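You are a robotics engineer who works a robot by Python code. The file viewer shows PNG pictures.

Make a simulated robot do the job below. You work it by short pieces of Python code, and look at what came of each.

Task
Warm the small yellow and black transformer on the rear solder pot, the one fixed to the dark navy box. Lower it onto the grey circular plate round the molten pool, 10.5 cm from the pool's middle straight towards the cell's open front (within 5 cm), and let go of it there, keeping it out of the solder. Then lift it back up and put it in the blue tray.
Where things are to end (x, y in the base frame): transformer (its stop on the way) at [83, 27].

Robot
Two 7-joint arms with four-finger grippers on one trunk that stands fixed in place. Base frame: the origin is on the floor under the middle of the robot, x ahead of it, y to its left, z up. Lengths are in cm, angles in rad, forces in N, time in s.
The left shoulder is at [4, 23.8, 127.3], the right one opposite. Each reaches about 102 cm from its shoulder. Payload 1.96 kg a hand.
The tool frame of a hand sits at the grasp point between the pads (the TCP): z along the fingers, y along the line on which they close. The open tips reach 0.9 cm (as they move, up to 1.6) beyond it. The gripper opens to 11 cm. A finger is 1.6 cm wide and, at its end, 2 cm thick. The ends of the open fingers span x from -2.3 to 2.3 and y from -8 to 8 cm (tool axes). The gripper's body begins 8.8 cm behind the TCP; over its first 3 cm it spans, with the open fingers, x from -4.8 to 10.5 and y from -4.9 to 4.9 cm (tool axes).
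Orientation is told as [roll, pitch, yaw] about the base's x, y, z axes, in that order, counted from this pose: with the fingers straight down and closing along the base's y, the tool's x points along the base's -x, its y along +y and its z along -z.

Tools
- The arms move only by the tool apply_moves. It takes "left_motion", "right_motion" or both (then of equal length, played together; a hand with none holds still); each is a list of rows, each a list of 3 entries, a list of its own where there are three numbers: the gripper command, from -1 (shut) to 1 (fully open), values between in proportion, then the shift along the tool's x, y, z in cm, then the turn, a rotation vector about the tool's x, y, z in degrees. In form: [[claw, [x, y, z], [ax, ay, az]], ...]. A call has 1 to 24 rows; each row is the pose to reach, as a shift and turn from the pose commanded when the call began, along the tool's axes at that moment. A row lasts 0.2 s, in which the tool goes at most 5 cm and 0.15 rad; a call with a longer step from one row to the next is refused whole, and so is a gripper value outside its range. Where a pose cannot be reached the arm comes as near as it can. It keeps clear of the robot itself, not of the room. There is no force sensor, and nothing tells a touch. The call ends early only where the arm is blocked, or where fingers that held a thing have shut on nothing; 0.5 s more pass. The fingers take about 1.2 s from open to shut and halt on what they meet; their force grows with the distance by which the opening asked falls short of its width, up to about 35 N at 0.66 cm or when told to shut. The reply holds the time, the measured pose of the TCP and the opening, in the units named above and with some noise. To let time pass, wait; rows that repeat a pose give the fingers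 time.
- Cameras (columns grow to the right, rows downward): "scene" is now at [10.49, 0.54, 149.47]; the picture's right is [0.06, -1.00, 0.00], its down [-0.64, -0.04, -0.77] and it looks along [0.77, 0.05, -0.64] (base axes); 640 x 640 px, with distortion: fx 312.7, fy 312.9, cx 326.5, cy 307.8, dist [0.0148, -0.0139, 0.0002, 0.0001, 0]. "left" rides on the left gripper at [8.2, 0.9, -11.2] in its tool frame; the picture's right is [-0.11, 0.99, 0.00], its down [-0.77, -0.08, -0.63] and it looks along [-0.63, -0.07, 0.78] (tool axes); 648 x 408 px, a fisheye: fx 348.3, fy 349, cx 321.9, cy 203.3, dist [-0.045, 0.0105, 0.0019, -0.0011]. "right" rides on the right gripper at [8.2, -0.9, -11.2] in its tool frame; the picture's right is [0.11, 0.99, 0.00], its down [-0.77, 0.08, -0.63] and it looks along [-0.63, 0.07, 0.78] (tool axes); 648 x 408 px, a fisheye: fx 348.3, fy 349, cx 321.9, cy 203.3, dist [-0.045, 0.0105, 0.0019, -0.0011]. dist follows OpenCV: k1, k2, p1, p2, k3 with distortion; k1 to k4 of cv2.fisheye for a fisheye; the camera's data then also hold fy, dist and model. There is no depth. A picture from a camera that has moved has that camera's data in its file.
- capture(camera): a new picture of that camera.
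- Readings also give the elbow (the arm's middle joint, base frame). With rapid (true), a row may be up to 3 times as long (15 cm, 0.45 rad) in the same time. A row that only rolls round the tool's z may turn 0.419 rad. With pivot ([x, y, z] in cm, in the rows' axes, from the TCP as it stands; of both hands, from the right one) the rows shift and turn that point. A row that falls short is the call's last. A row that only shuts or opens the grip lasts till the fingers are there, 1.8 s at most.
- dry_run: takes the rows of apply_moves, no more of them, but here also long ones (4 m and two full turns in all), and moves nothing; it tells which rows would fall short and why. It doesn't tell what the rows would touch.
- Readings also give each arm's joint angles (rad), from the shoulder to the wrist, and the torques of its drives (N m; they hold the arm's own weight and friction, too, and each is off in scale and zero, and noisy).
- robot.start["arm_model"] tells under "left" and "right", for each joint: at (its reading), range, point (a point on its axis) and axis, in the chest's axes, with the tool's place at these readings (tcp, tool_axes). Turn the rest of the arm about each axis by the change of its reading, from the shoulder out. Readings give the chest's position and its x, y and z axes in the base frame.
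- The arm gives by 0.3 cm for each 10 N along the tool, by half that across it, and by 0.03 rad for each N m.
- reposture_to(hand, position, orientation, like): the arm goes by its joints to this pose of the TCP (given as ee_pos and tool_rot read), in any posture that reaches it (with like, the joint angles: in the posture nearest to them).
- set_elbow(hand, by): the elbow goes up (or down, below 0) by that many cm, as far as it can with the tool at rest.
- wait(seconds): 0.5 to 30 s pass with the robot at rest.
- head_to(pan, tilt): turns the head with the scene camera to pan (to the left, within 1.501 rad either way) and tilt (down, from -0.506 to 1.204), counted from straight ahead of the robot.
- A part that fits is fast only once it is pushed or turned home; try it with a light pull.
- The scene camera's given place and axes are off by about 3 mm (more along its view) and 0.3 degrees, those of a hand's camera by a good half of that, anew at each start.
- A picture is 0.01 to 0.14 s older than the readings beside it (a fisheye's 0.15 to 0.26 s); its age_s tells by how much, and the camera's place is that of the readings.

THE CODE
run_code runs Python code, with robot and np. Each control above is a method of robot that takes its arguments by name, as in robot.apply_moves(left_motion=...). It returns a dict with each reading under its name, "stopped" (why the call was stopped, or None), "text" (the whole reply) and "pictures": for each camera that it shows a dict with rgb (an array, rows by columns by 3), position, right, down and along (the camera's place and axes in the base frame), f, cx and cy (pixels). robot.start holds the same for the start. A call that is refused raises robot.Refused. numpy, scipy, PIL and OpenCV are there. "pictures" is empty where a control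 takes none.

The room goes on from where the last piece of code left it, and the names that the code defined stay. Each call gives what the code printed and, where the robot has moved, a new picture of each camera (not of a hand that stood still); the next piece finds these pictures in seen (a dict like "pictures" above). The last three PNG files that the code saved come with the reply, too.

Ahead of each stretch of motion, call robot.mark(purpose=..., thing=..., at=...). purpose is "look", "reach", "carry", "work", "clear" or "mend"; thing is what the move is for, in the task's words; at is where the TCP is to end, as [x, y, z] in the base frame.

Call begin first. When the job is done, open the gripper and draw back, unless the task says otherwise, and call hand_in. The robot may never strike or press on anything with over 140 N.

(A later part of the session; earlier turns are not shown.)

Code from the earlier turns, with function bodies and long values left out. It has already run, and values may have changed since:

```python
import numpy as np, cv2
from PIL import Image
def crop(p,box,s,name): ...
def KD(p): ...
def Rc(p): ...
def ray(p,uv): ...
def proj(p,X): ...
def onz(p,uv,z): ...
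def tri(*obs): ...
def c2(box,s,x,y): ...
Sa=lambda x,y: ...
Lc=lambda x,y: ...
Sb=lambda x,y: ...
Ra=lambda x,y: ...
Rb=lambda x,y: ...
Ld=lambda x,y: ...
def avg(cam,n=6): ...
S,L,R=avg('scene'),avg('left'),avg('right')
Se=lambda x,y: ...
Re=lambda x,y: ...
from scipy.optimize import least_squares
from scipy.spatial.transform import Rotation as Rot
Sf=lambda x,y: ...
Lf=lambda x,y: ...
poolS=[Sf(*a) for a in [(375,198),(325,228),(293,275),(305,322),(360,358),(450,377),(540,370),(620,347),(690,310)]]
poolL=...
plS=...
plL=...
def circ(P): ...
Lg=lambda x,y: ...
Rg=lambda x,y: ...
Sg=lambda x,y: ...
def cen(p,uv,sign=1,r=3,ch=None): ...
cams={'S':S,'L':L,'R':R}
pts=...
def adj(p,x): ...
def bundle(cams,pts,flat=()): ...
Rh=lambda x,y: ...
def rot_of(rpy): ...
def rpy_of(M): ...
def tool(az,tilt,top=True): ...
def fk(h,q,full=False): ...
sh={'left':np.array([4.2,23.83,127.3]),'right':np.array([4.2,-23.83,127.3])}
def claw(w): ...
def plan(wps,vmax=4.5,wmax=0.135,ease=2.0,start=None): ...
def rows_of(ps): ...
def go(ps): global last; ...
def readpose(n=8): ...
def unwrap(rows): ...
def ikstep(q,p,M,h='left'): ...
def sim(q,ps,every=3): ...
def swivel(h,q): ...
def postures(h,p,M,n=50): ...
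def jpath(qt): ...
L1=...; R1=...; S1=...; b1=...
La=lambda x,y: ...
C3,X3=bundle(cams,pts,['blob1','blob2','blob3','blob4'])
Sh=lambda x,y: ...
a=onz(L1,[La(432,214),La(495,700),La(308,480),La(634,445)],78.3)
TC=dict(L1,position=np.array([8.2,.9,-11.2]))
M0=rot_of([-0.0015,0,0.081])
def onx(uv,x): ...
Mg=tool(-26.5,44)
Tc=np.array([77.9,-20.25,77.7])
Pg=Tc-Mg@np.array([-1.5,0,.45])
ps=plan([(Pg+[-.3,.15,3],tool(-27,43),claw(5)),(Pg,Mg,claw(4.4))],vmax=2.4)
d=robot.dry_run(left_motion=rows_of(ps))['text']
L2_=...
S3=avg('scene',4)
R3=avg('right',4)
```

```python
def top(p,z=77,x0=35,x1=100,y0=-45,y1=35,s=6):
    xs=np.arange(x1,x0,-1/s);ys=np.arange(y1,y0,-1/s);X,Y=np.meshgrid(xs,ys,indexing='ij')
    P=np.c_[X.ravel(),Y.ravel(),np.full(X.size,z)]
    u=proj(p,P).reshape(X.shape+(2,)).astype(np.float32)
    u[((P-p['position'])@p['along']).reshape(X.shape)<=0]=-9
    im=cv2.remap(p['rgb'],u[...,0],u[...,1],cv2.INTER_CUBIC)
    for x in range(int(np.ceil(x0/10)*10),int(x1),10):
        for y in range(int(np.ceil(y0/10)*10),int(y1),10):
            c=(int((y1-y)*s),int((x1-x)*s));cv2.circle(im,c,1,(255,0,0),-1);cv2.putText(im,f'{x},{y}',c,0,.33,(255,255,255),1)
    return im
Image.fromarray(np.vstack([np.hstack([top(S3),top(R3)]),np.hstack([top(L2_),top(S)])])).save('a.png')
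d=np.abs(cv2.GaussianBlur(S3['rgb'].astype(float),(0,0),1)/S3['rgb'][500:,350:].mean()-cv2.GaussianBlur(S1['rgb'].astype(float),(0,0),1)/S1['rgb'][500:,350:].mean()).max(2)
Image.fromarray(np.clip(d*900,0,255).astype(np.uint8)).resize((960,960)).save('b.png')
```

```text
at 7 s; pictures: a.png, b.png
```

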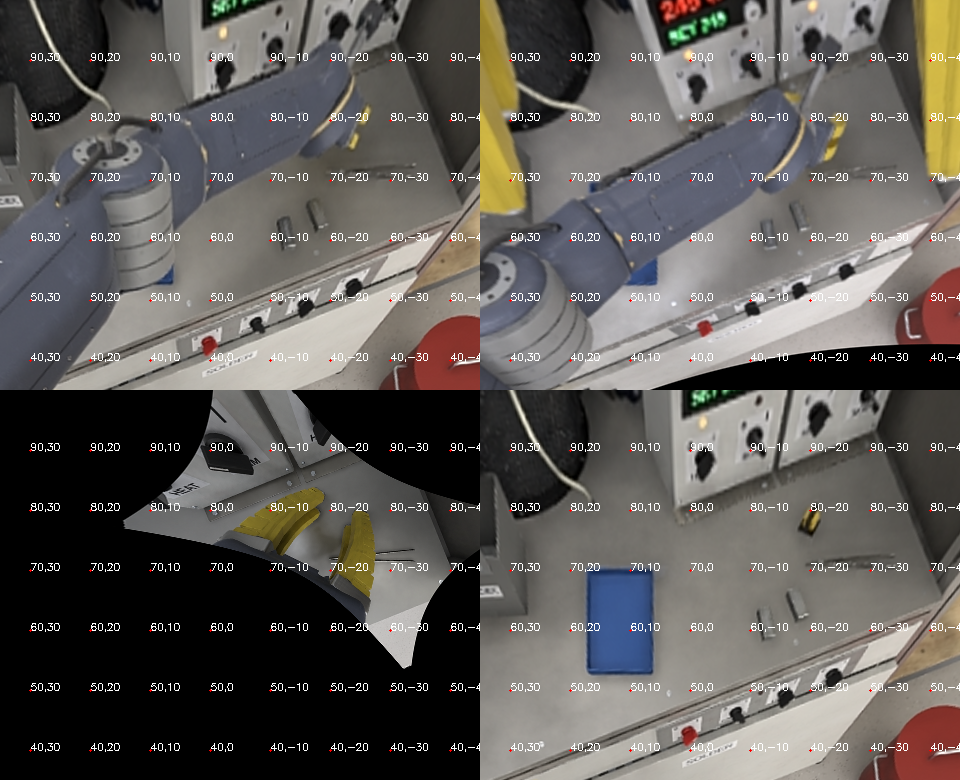

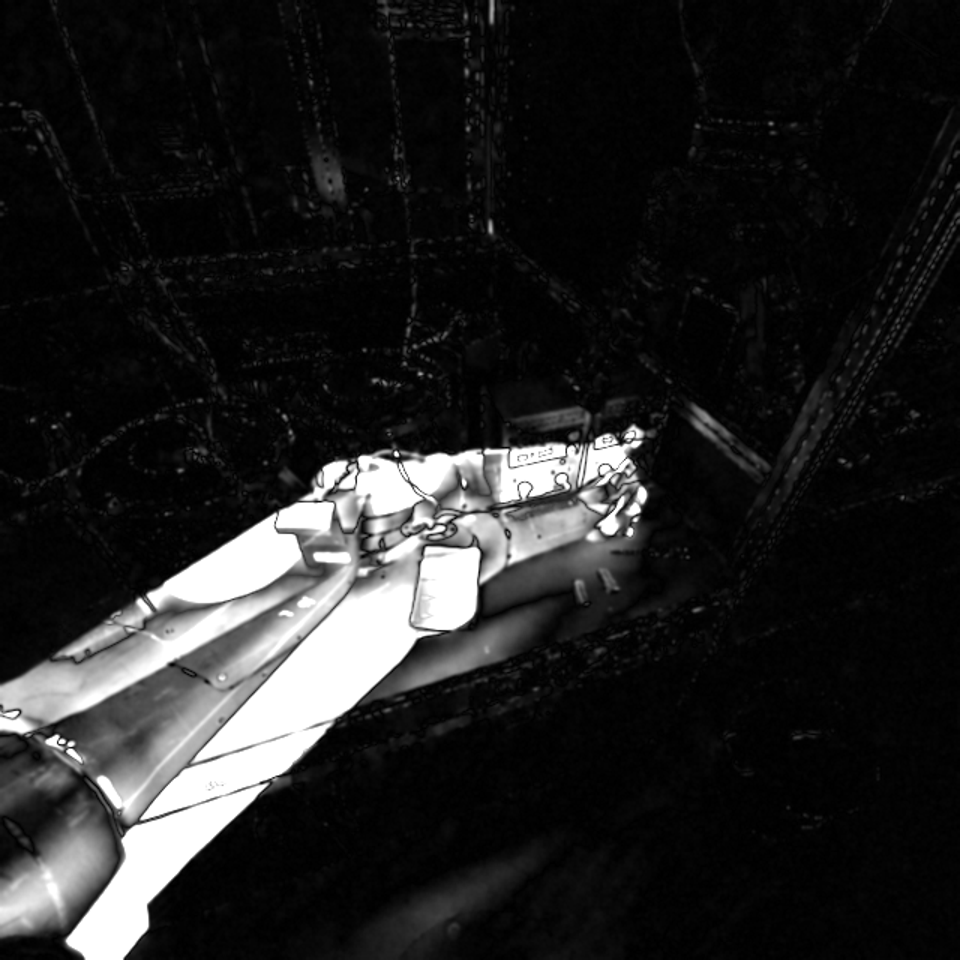

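```python
Pl=np.array([72.5,-13,88.])
ps=plan([(Pg+[-.8,.4,4],tool(-26.5,43),claw(5)),(Pl,tool(-22,36),claw(6.5))],vmax=3.5)
d=robot.dry_run(left_motion=rows_of(ps))['text'];print(len(ps),d)
if 'every row' in d:
    robot.mark(purpose='mend',thing='transformer',at=Pl.tolist())
    go(ps)
    L4=avg('left',4);S4=avg('scene',4);R4=avg('right',4)
    crop(R4,(0,0,648,408),2,'b.png')
```

```text
6 every row is in reach
stopped None t 8.1 pos [72.36, -13.04, 88.01] err [-0.14 -0.04  0.01] rot err [-0.08 -0.07 -0.01] w 6.59 
q [1.328, 0.045, -1.768, 1.265, -2.642, 1.122, 0.841] tau [33.21, -2.75, 12.19, 0.28, -0.67, -0.45, 0.09] elbow [46.93, 22.61, 115.86]
left [0. 0. 0.] [0. 0. 0.]
scene [0. 0. 0.] [0. 0. 0.]
right [0. 0. 0.] [0. 0. 0.]
at 8 s; pictures: scene, left, b.png
```

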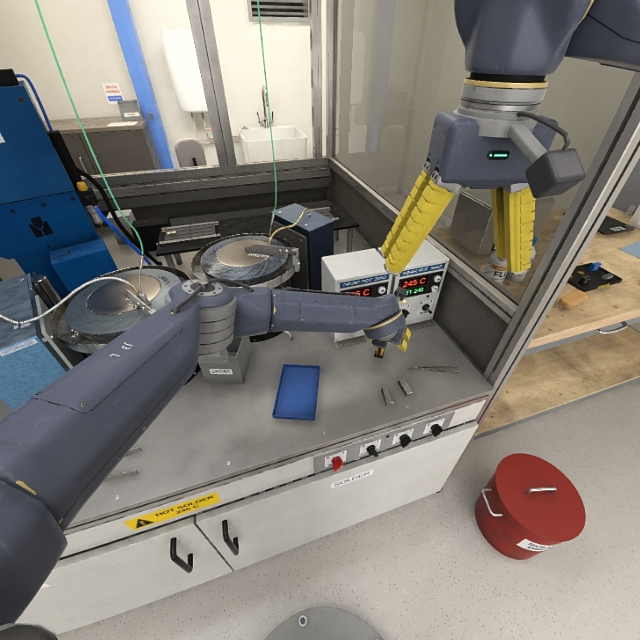

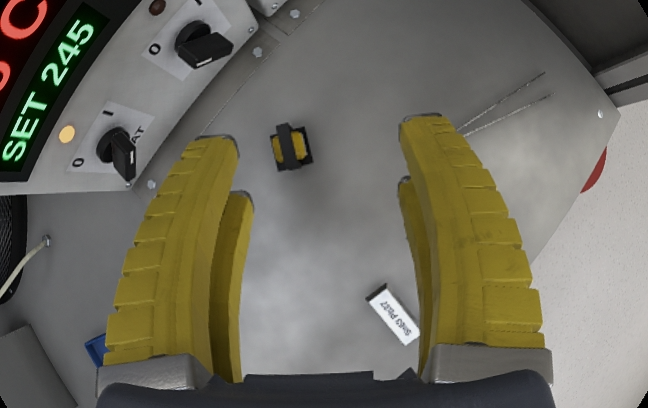

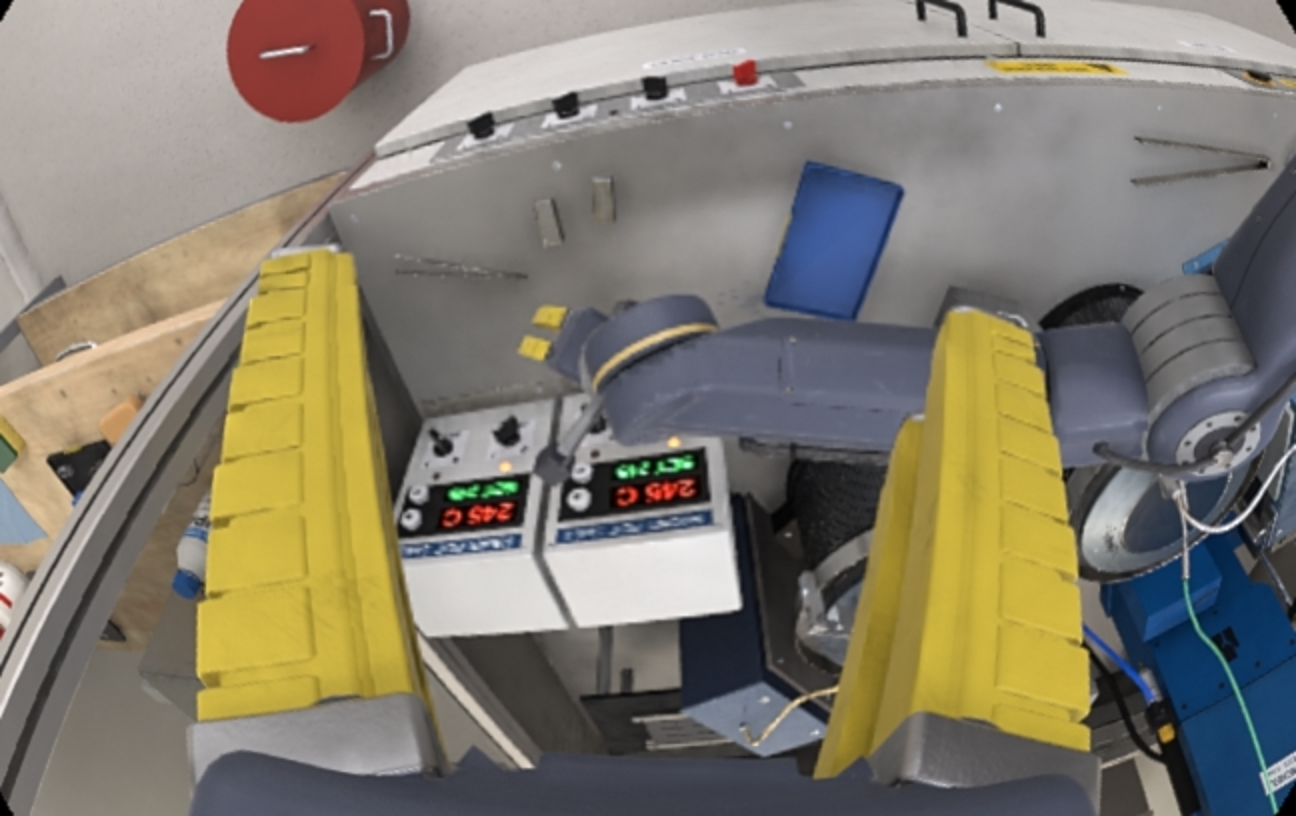

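```python
b4=(241,97,341,197);crop(L4,b4,10,'a.png');crop(S4,(364,337,394,367),25,'b.png');crop(L4,(40,0,320,210),4,'c.png')
print(onz(L4,(291,148),77.5),onz(C3['S'],(379,352),77.5))
```

```text
[ 76.044 -11.572  77.5  ] [ 76.034 -11.934  77.5  ]
at 8 s; pictures: a.png, b.png, c.png
```

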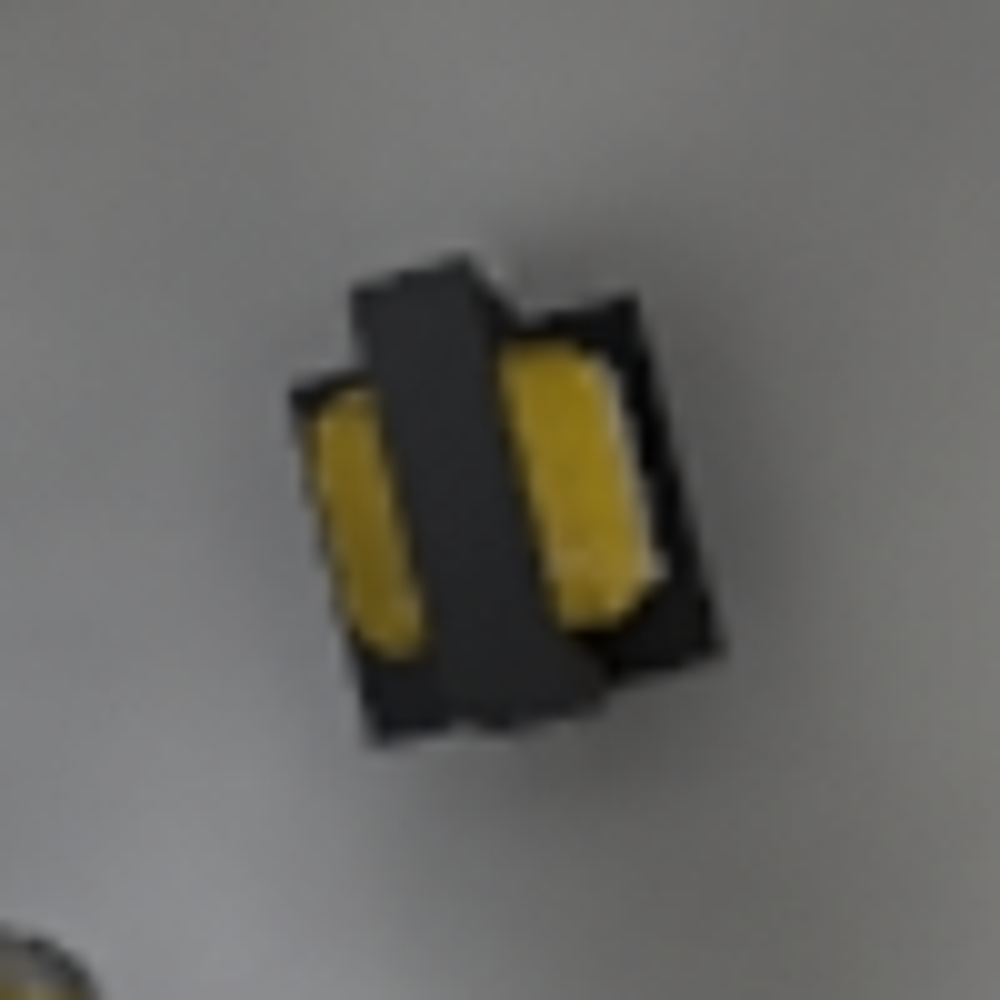

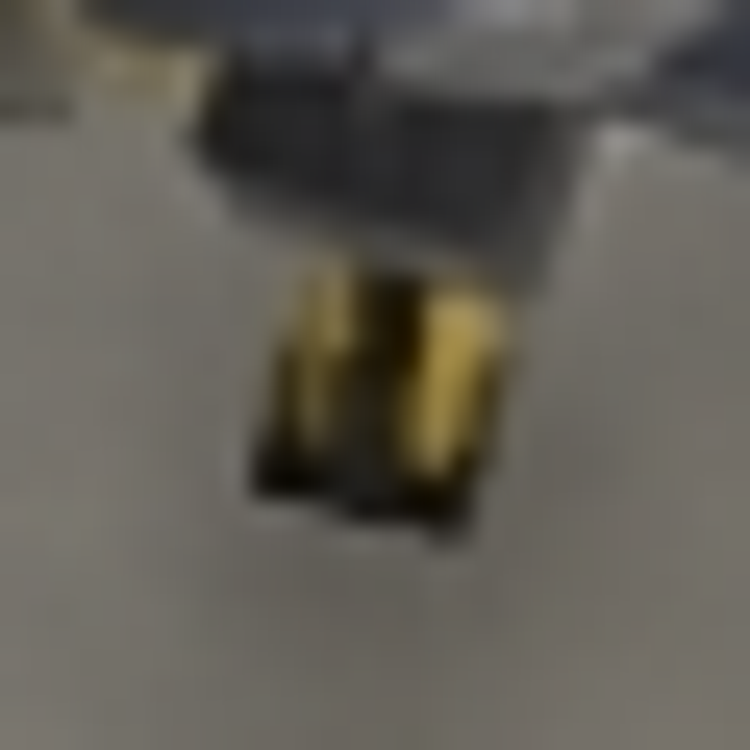

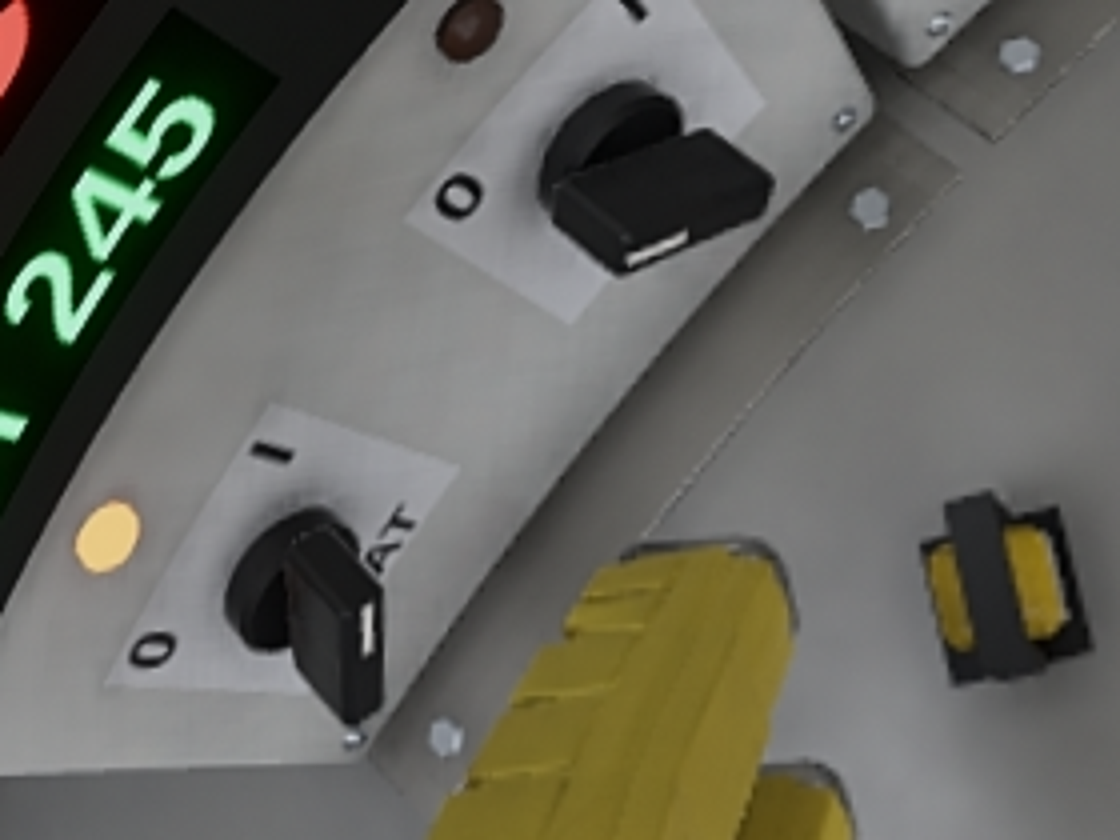

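```python
L4a=lambda x,y:c2(b4,10,x,y);L4c=lambda x,y:c2((40,0),4,x,y);L2c=lambda x,y:c2((0,0),2,x,y)
for z in [76.3,76.8]:
    a=onz(L4,[L4a(727,655),L4a(372,748),L4a(289,387),L4a(636,292)],z);print(z,a.mean(0),[np.linalg.norm(a[i]-a[i-1]).round(2) for i in range(4)],np.degrees(np.arctan2(*(a[2]-a[1]+a[3]-a[0])[[1,0]])),np.degrees(np.arctan2(*(a[1]-a[0]+a[2]-a[3])[[1,0]]))-90)
print('knob2 white',tri((L4,L4c(657,247)),(L2_,L2c(60,465))))
print('knob1 white',tri((L4,L4c(368,628)),(L1,(89,283))))
print('bolt',tri((L4,L4c(1019,55)),(L2_,L2c(393,206)),(L1,(228.5,97.5))))
print('bolt',tri((L4,L4c(870,208)),(L2_,L2c(300,337))))
print('flange corner',tri((L4,L4c(961,177)),(L2_,L2c(360,304))),tri((L4,L4c(997,140)),(L2_,L2c(380,274)),(L1,c2((170,90),4,221,125))))
print('blob',tri((L4,cen(L4,(600,114))),(L1,cen(L1,(577,147),1,5)),(C3['R'],c2((0,0),2,353,218))))
Mg=tool(-14,40);Tc=np.array([76.0,-11.6,77.7]);Pg=Tc-Mg@np.array([-1.5,0,.45]);print(Pg,np.linalg.norm(Pg-22.8*Mg[:,2]-sh['left']))
for k in [(2.3,-2.3,1.2),(2.3,-4.3,1.6),(2.3,-5.3,-3),(10.5,-1.5,-8.8),(10.5,3.5,-8.8),(4.8,-4.9,-8.8)]: print(k,(Pg+Mg@np.array(k)).round(1))
```

```text
76.3 [ 76.22  -11.451  76.3  ] [np.float64(2.84), np.float64(2.76), np.float64(2.84), np.float64(2.74)] -13.192500714166373 -12.951608029692267
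76.8 [ 76.138 -11.494  76.8  ] [np.float64(2.78), np.float64(2.71), np.float64(2.78), np.float64(2.68)] -13.192500714166362 -12.951608029692338
knob2 white (array([82.3 , -9.84, 83.92]), [array([-0.6, -1.4]), array([1.2, 1.9])])
knob1 white (array([79.88, -2.54, 82.93]), [array([0.4, 0.3]), array([-0.4, -0.2])])
bolt (array([ 87.01, -16.84,  75.47]), [array([-0.4, -1.5]), array([1.4, 1.3]), array([-0.5,  0.6])])
bolt (array([ 85.18, -12.5 ,  75.58]), [array([-0.6, -1.1]), array([0.9, 1.5])])
flange corner (array([ 85.15, -14.47,  74.98]), [array([-0.7, -1.4]), array([1.1, 1.9])]) (array([ 85.58, -15.52,  75.08]), [array([-0.9, -2. ]), array([1.7, 0.7]), array([-0. ,  1.5])])
blob (array([ 67.18, -40.07,  75.39]), [array([ 0.4, -3.1]), array([0.4, 1.7]), array([ 0.5, -0.6])])
[ 76.834 -11.808  79.009] 73.43247343038439
(2.3, -2.3, 1.2) [ 79.8 -10.2  79.6]
(2.3, -4.3, 1.6) [80.6 -8.3 79.3]
(2.3, -5.3, -3) [78.  -6.6 82.8]
(10.5, -1.5, -8.8) [ 79.5 -10.9  92.5]
(10.5, 3.5, -8.8) [ 78.3 -15.8  92.5]
(4.8, -4.9, -8.8) [76.1 -6.6 88.8]
at 8 s; pictures: none, as the robot has not moved
```

```python
Mg=tool(-13,36);Tc=np.array([76.1,-11.5,77.7]);Pg=Tc-Mg@np.array([-1.5,0,.45]);print(Pg)
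ps=plan([(Pg-5*Mg[:,2],tool(-14,36),claw(4.6)),(Pg,Mg,claw(4.2))],vmax=2.4,wmax=.07)
d=robot.dry_run(left_motion=rows_of(ps))['text'];print(len(ps),d)
if 'every row' in d:
    robot.mark(purpose='reach',thing='transformer',at=Pg.round(1).tolist())
    go(ps)
    L5=avg('left',4);b5=(250,120,400,270);crop(L5,b5,7,'a.png')
```

```text
[ 77.025 -11.713  78.946]
7 every row is in reach
stopped None t 10.1 pos [76.85, -11.61, 78.92] err [-0.17  0.1  -0.03] rot err [-0.1  -0.02 -0.22] w 4.29 
q [1.213, -0.091, -1.836, 0.859, -2.578, 0.934, 0.909] tau [32.76, -3.85, 8.97, 0.16, -0.63, -0.36, 0.09] elbow [44.67, 16.82, 111.09]
left [0. 0. 0.] [0. 0. 0.]
at 10 s; pictures: scene, left, a.png
```

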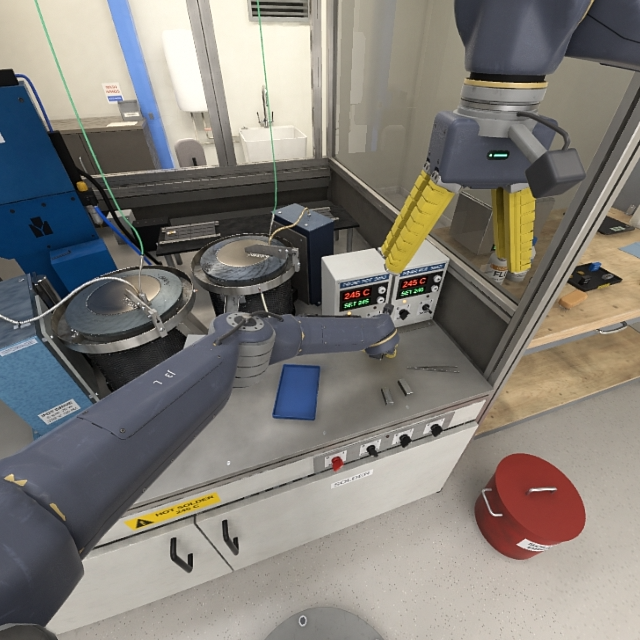

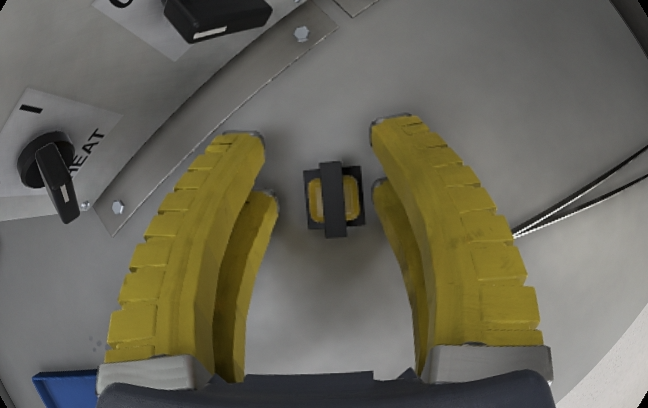

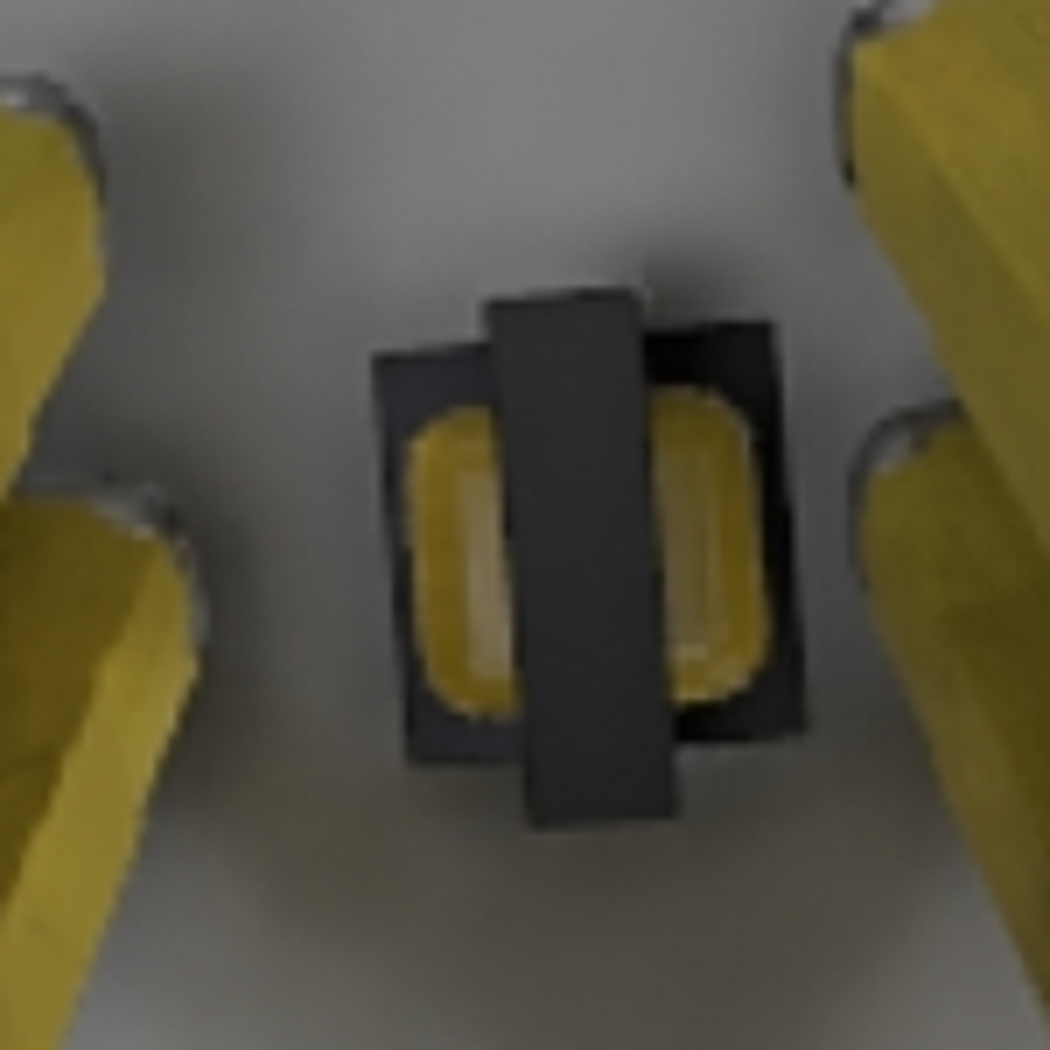

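```python
L5a=lambda x,y:c2(b5,7,x,y)
def bundle2(cams,pts,flat=(),quiet=()):
    # cameras of one letter share a mounting error (in camera axes); each view has a small error of its own
    cn=list(cams);pn=list(pts);gs=sorted({c[0] for c in cn});n0=6*(len(gs)+len(cn))
    x0=np.r_[np.zeros(n0),np.concatenate([tri(*[(cams[c],u) for c,u in pts[n].items()])[0] for n in pn])]
    def cam(x,c):
        g=x[6*gs.index(c[0]):][:6];o=x[6*(len(gs)+cn.index(c)):][:6];Q=Rc(cams[c])
        return adj(cams[c],np.r_[Q@g[:3]+o[:3],Q@g[3:]+o[3:]])
    idx={c:[j for j,n in enumerate(pn) if c in pts[n]] for c in cn};U={c:np.array([pts[pn[j]][c] for j in idx[c]]) for c in cn}
    w=np.concatenate([np.r_[[.25*s]*3,[np.radians(.25*s)]*3] for s in [1 if g=='S' else .6 for g in gs]]+[np.r_[[.05]*3,[np.radians(.08)]*3]]*len(cn))
    def res(x):
        X=x[n0:].reshape(-1,3);r=[x[:n0]/w]+[((proj(cam(x,c),X[idx[c]])-U[c])/.4).ravel() for c in cn]
        for f in flat:
            z=np.array([X[pn.index(n),2] for n in f]);r.append((z-z.mean())/.07)
        return np.concatenate(r)
    o=least_squares(res,x0,loss='soft_l1',x_scale='jac',max_nfev=40)
    sd=np.sqrt(np.diag(np.linalg.inv(o.jac.T@o.jac)))[n0:].reshape(-1,3);out={c:cam(o.x,c) for c in cn};X=o.x[n0:].reshape(-1,3)
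    for i,g in enumerate(gs): print(g,o.x[6*i:6*i+3],np.degrees(o.x[6*i+3:6*i+6]))
    for j,n in enumerate(pn):
        if n not in quiet: print(n,X[j].round(2),sd[j].round(2),[float(np.abs(proj(out[c],X[j])-u).max().round(1)) for c,u in pts[n].items()])
    return out,dict(zip(pn,X)),o.x[6*gs.index('L'):][:6]
cams.update(L2=L2_,L4=L4,L5=L5)
pts['scr2'].update(L2=L2c(393,206),L4=L4c(1019,55))
pts['scr'].update(L2=L2c(300,337),L4=L4c(870,208),L5=cen(L5,(302,33),1,10))
pts['scr0']=dict(L2=L2c(122,671),L4=L4c(445,738),L5=cen(L5,(118,207),1,10))
pts['fc1']=dict(L4=L4c(961,177),L2=L2c(360,304),L5=(338,28))
pts['fc2']=dict(L4=L4c(997,140),L2=L2c(380,274),L1=c2((170,90),4,221,125),L5=(351,17))
pts['lamp1']['L4']=L4c(108,538);pts['dl1']['L4']=L4c(470,28);pts['cable']['L4']=(46,240)
pts['k1']=dict(L4=L4c(368,628),L1=(89,283),L5=(65,196))
pts['k2']=dict(L4=L4c(657,247),L2=L2c(60,465),L5=(210,32))
pts['blob5']=dict(L4=cen(L4,(600,114)),L1=cen(L1,(577,147),1,5),R=c2((0,0),2,353,218))
pts['uFL']=dict(L4=L4a(289,387),L5=L5a(371,354));pts['uFR']=dict(L4=L4a(634,292),L5=L5a(776,321))
pts['cFL']=dict(L4=L4a(349,287),L5=L5a(483,299));pts['cFR']=dict(L4=L4a(470,254),L5=L5a(640,286))
C4,X4,gL=bundle2(cams,pts,[['blob1','blob2','blob3','blob4','blob5'],['scr','scr0','scr2'],['uFL','uFR'],['cFL','cFR']])
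def fixL(p):
    Q=Rc(p);return adj(p,np.r_[Q@gL[:3],Q@gL[3:]])
a=onz(C4['L5'],[L5a(806,735),L5a(408,769),L5a(371,354),L5a(776,321)],76.7);print(a.mean(0),[np.linalg.norm(a[i]-a[i-1]).round(2) for i in range(4)],np.degrees(np.arctan2(*(a[2]-a[1]+a[3]-a[0])[[1,0]])))
def tcp_of(p):
    M=Rc(p)@np.linalg.inv(Rc(TC));return p['position']-M@TC['position'],M
p,M=tcp_of(L5);print(p,M.T@(a.mean(0)+[0,0,1]-p))
```

```text
L [ 0.051  0.013 -0.073] [-0.059  0.224  0.023]
R [0.03  0.089 0.025] [-0.121 -0.055  0.015]
S [0.232 0.231 0.07 ] [ 0.024  0.112 -0.15 ]
blob1 [ 58.61 -18.24  75.81] [0.14 0.11 0.2 ] [0.5, 0.3]
blob2 [49.97  3.1  75.8 ] [0.1  0.11 0.2 ] [0.5, 0.2, 0.1]
blob3 [41.41 24.51 75.8 ] [0.11 0.12 0.2 ] [0.3, 0.2, 0.2]
blob4 [32.84 45.87 75.8 ] [0.13 0.17 0.2 ] [0.1, 0.1, 0.2]
lamp1 [81.45 -2.18 88.14] [0.12 0.1  0.15] [0.5, 0.1, 0.2, 0.1, 0.2]
lamp2 [ 88.6  -19.37  87.91] [0.8  0.17 0.76] [0.2, 0.2]
dl1 [84.6  -9.94 88.15] [0.13 0.1  0.16] [0.1, 0.1, 0.0, 0.2, 0.2]
dl2 [ 91.47 -27.11  88.15] [0.88 0.27 0.78] [0.0, 0.0]
topLB [ 91.49   6.74 101.19] [0.32 0.12 0.25] [0.1, 0.2, 0.2]
navy1 [ 99.43  11.14 105.28] [0.37 0.13 0.25] [0.0, 0.1, 0.1]
nscr1 [102.26  12.54 106.18] [0.41 0.15 0.26] [0.3, 0.1, 0.1]
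nscr2 [111.03  22.38 106.31] [0.49 0.19 0.28] [0.3, 0.1, 0.1]
nscr3 [ 99.71  13.91 102.21] [0.38 0.14 0.27] [0.3, 0.2, 0.5]
cable [81.35 15.98 76.42] [0.12 0.13 0.19] [0.0, 0.4, 0.5, 0.5, 0.1]
red [76.88 22.49 99.33] [0.57 0.16 0.51] [0.1, 0.1]
ss1 [ 90.23  18.87 103.7 ] [0.76 0.15 0.51] [0.0, 0.0]
ss2 [ 89.84  16.92 103.83] [0.79 0.14 0.53] [0.2, 0.2]
scr [ 84.84 -12.91  76.3 ] [0.12 0.09 0.19] [0.1, 0.2, 0.3, 0.3, 0.1, 0.6]
fpot [56.24 51.94 76.7 ] [0.26 0.37 0.45] [0.1, 0.1]
fbolt [ 59.29  40.65 100.08] [0.23 0.26 0.28] [0.1, 0.1]
scr2 [ 86.51 -17.07  76.31] [0.13 0.09 0.2 ] [0.1, 0.1, 0.8, 0.1, 0.3]
tNR [ 75.94 -20.88  76.66] [0.11 0.1  0.22] [0.1, 0.7, 0.1]
tNL [ 77.08 -18.45  76.84] [0.11 0.1  0.23] [0.1, 0.2, 0.1]
tFR [ 78.43 -22.12  76.57] [0.11 0.1  0.23] [0.6, 0.1, 0.1]
scr0 [79.6   0.11 76.24] [0.1  0.15 0.2 ] [0.6, 0.5, 0.9]
fc1 [ 84.73 -14.85  75.85] [0.12 0.09 0.2 ] [0.3, 0.2, 0.1]
fc2 [ 85.19 -15.76  75.81] [0.12 0.09 0.2 ] [1.2, 0.1, 0.1, 0.2]
k1 [79.35 -3.75 84.36] [0.11 0.15 0.19] [0.7, 1.8, 0.3]
k2 [ 82.1  -10.27  84.28] [0.11 0.1  0.15] [0.1, 0.1, 0.1]
blob5 [ 67.16 -40.01  75.79] [0.11 0.16 0.18] [0.3, 0.2, 0.2]
uFL [ 78.   -10.83  76.43] [0.1  0.09 0.27] [0.3, 0.1]
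uFR [ 77.37 -13.5   76.46] [0.1  0.09 0.26] [0.2, 0.1]
cFL [ 77.95 -11.77  78.49] [0.1  0.09 0.25] [0.3, 0.1]
cFR [ 77.74 -12.66  78.51] [0.1  0.09 0.25] [0.3, 0.2]
[ 76.322 -11.851  76.7  ] [np.float64(2.77), np.float64(2.68), np.float64(2.79), np.float64(2.71)] -13.382866729513804
[ 76.975 -11.577  78.998] [-1.23   0.412  0.709]
at 10 s; pictures: none, as the robot has not moved
```

```python
Pg2=Pg+Mg[:,1]*0.38+np.array([.974,-.225,0])*0.2+[0,0,-.22]
robot.mark(purpose='reach',thing='transformer',at=Pg2.round(1).tolist())
go([(Pg2,Mg,claw(3.6)),(Pg2,Mg,claw(1.4))])
L6=avg('left',4);crop(L6,b5,7,'a.png');print(tcp_of(L6)[0])
```

```text
stopped None t 11.5 pos [77.04, -12.1, 78.97] err [-0.09  0.03  0.24] rot err [-0.1  -0.02 -0.22] w 1.95 
q [1.21, -0.106, -1.834, 0.836, -2.571, 0.93, 0.899] tau [30.17, -4.48, 7.94, -0.14, -0.17, -0.46, 0.03] elbow [44.47, 15.93, 111.24]
left [0. 0. 0.] [0. 0. 0.]
[ 77.071 -12.187  78.916]
at 12 s; pictures: scene, left, a.png
```

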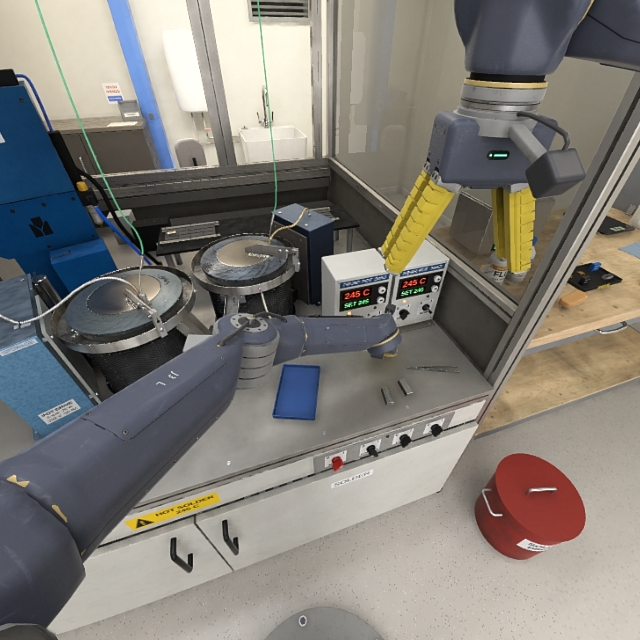

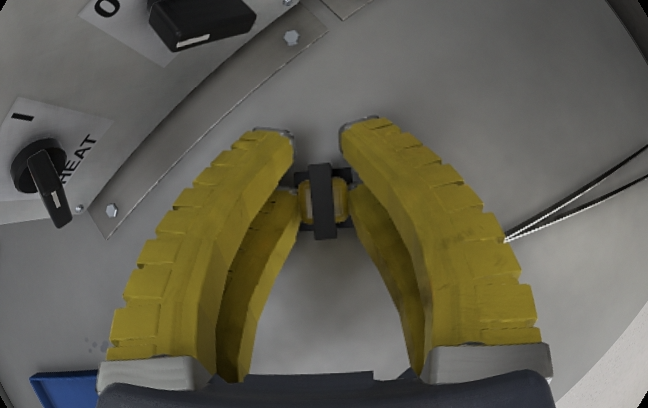

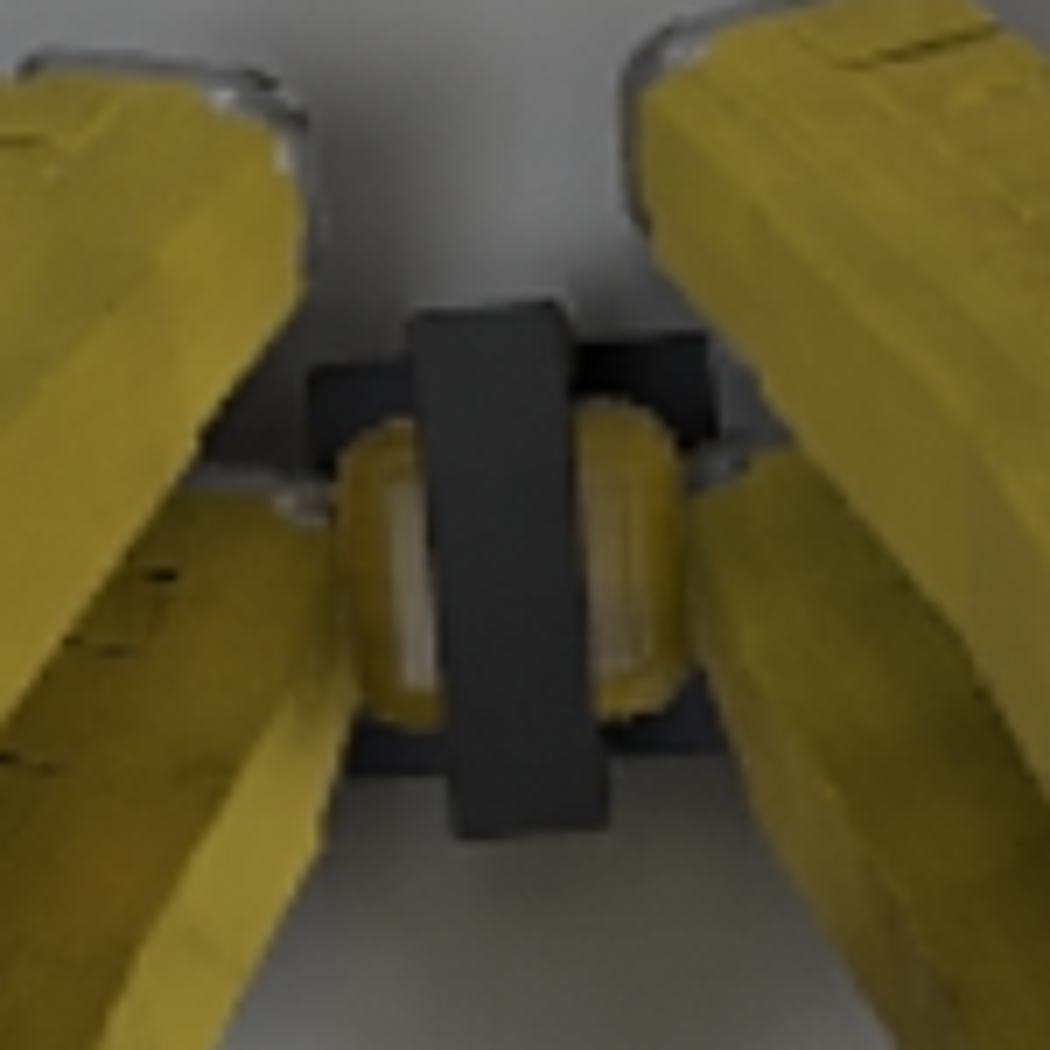

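```python
poolS2=poolS+[Sf(*a) for a in [(440,170),(520,157),(600,158),(680,177)]]
plS2=plS+[Sf(*a) for a in [(450,135),(560,123),(660,128),(770,160),(825,200)]]
for z in [99,100,101,102]:
    print(z,'pool',circ(onz(C4['S'],poolS2,z)),circ(onz(C4['L'],poolL,z)),'plate',circ(onz(C4['S'],plS2,z)),circ(onz(C4['L'],plL,z)))
Ph,Mh=tcp_of(L6)
foot=Mh.T@(np.array([76.32,-11.85,75.77])-Ph);print('foot in tool',foot)
def slopeR(az,s):
    return Rot.from_rotvec(-np.radians(s)*np.array([-np.sin(np.radians(az)),np.cos(np.radians(az)),0])).as_matrix()
Mp=slopeR(21.8,11)@tool(22,36);F=np.array([83.1,26.8,100.4]);Pp=F-Mp@foot;print(Pp)
Pab=Pp+[-2.5,-2.5,6]
ps=plan([(Pg2+[-3.2,.6,6],tool(-12,36),claw(1.4)),([68,3,103],tool(5,35),claw(1.4)),([73,16,110],tool(16,40),claw(1.4)),(Pab,tool(22,44),claw(1.4))],vmax=4.2,ease=2.5)
for p,M,g in ps: print(p.round(1),(p+M@[10.5,0,-8.8]).round(1),(p+M@[2.3,-4,1]).round(1),(p+M@foot).round(1))
print(len(ps),robot.dry_run(left_motion=rows_of(ps+[(Pp,Mp,0)]))['text'])
```

```text
99 pool [96.289 31.75   8.566  0.112] [95.779 31.177  8.593  0.137] plate [94.377 31.21  13.398  0.135] [94.083 30.883 13.497  0.166]
100 pool [94.58  31.123  8.395  0.11 ] [94.353 30.857  8.419  0.134] plate [92.706 30.595 13.131  0.132] [92.691 30.569 13.224  0.162]
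101 pool [92.87  30.497  8.225  0.108] [92.927 30.536  8.246  0.131] plate [91.034 29.98  12.864  0.129] [91.3   30.254 12.952  0.159]
102 pool [91.161 29.871  8.054  0.105] [91.501 30.215  8.072  0.129] plate [89.363 29.364 12.598  0.127] [89.908 29.939 12.68   0.156]
foot in tool [-2.506 -0.168  2.065]
[ 83.347  26.721 103.641]
[ 76.5 -12.1  79.8] [ 79.7 -12.8  93.1] [79.8 -8.7 80.4] [ 75.7 -11.8  76.7]
[ 75.1 -11.9  82.3] [ 78.4 -12.6  95.6] [78.4 -8.5 82.8] [ 74.4 -11.5  79.1]
[ 73.5 -11.3  85.8] [ 76.7 -11.9  99.1] [76.6 -7.8 86.4] [ 72.7 -11.   82.7]
[72.1 -9.9 89.2] [ 75.4 -10.4 102.5] [75.1 -6.3 89.8] [71.3 -9.6 86.1]
[70.8 -7.9 92.4] [ 74.2  -8.2 105.6] [73.6 -4.1 92.9] [70.  -7.6 89.2]
[69.7 -5.4 95.3] [ 73.2  -5.6 108.6] [72.4 -1.6 95.8] [68.9 -5.2 92.2]
[68.8 -2.8 98. ] [ 72.3  -2.8 111.3] [71.3  1.2 98.6] [68.  -2.6 94.9]
[ 68.2   0.1 100.7] [ 71.7   0.3 113.9] [ 70.5   4.2 101.2] [67.4  0.3 97.5]
[ 68.    3.2 103.1] [ 71.5   3.5 116.4] [ 70.1   7.4 103.6] [ 67.1   3.3 100. ]
[ 68.5   6.3 105.5] [ 71.7   6.7 118.8] [ 70.4  10.6 106.1] [ 67.7   6.4 102.4]
[ 69.7   9.4 107.6] [ 72.6  10.  121. ] [ 71.3  13.8 108.2] [ 68.9   9.5 104.5]
[ 71.2  12.7 109.3] [ 73.8  13.3 122.7] [ 72.6  17.1 109.9] [ 70.5  12.7 106.1]
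[ 73.   16.1 110. ] [ 75.3  16.7 123.5] [ 74.2  20.6 110.7] [ 72.4  16.1 106.8]
[ 75.4  19.2 110. ] [ 77.3  19.8 123.5] [ 76.4  23.8 110.8] [ 74.9  19.2 106.8]
[ 78.2  22.  109.9] [ 79.8  22.6 123.5] [ 79.   26.6 110.7] [ 77.7  22.  106.7]
[ 80.1  23.6 109.7] [ 81.5  24.2 123.3] [ 80.8  28.2 110.6] [ 79.7  23.6 106.5]
[ 80.8  24.2 109.6] [ 82.2  24.8 123.3] [ 81.5  28.8 110.5] [ 80.4  24.2 106.4]
17 every row is in reach
at 12 s; pictures: scene
```

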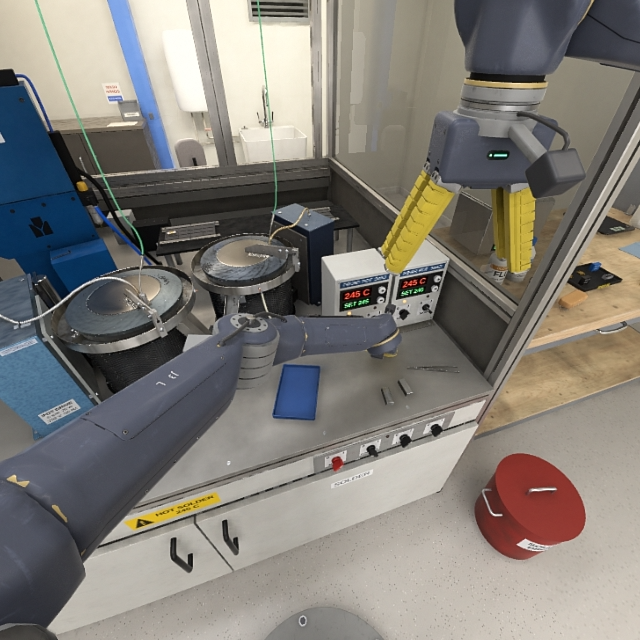

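```python
robot.mark(purpose='carry',thing='transformer',at=Pp.round(1).tolist())
go(ps)
L7=avg('left',4);S7=avg('scene',4);R7=avg('right',4);crop(L7,(0,0,648,408),2,'a.png');crop(L7,b5,7,'b.png');print(tcp_of(L7)[0])
```

```text
stopped None t 15.3 pos [80.72, 24.23, 109.46] err [-0.13  0.01 -0.18] rot err [ 0.   -0.   -0.19] w 1.95 
q [1.768, 0.522, -1.939, 1.508, -2.588, 1.433, 1.155] tau [33.18, -0.28, 12.89, -3.18, -1.11, -0.4, 0.03] elbow [43.38, 43.11, 133.86]
left [0. 0. 0.] [0. 0. 0.]
scene [0. 0. 0.] [0. 0. 0.]
right [0. 0. 0.] [0. 0. 0.]
[ 80.776  24.365 109.612]
at 15 s; pictures: scene, left, a.png, b.png
```

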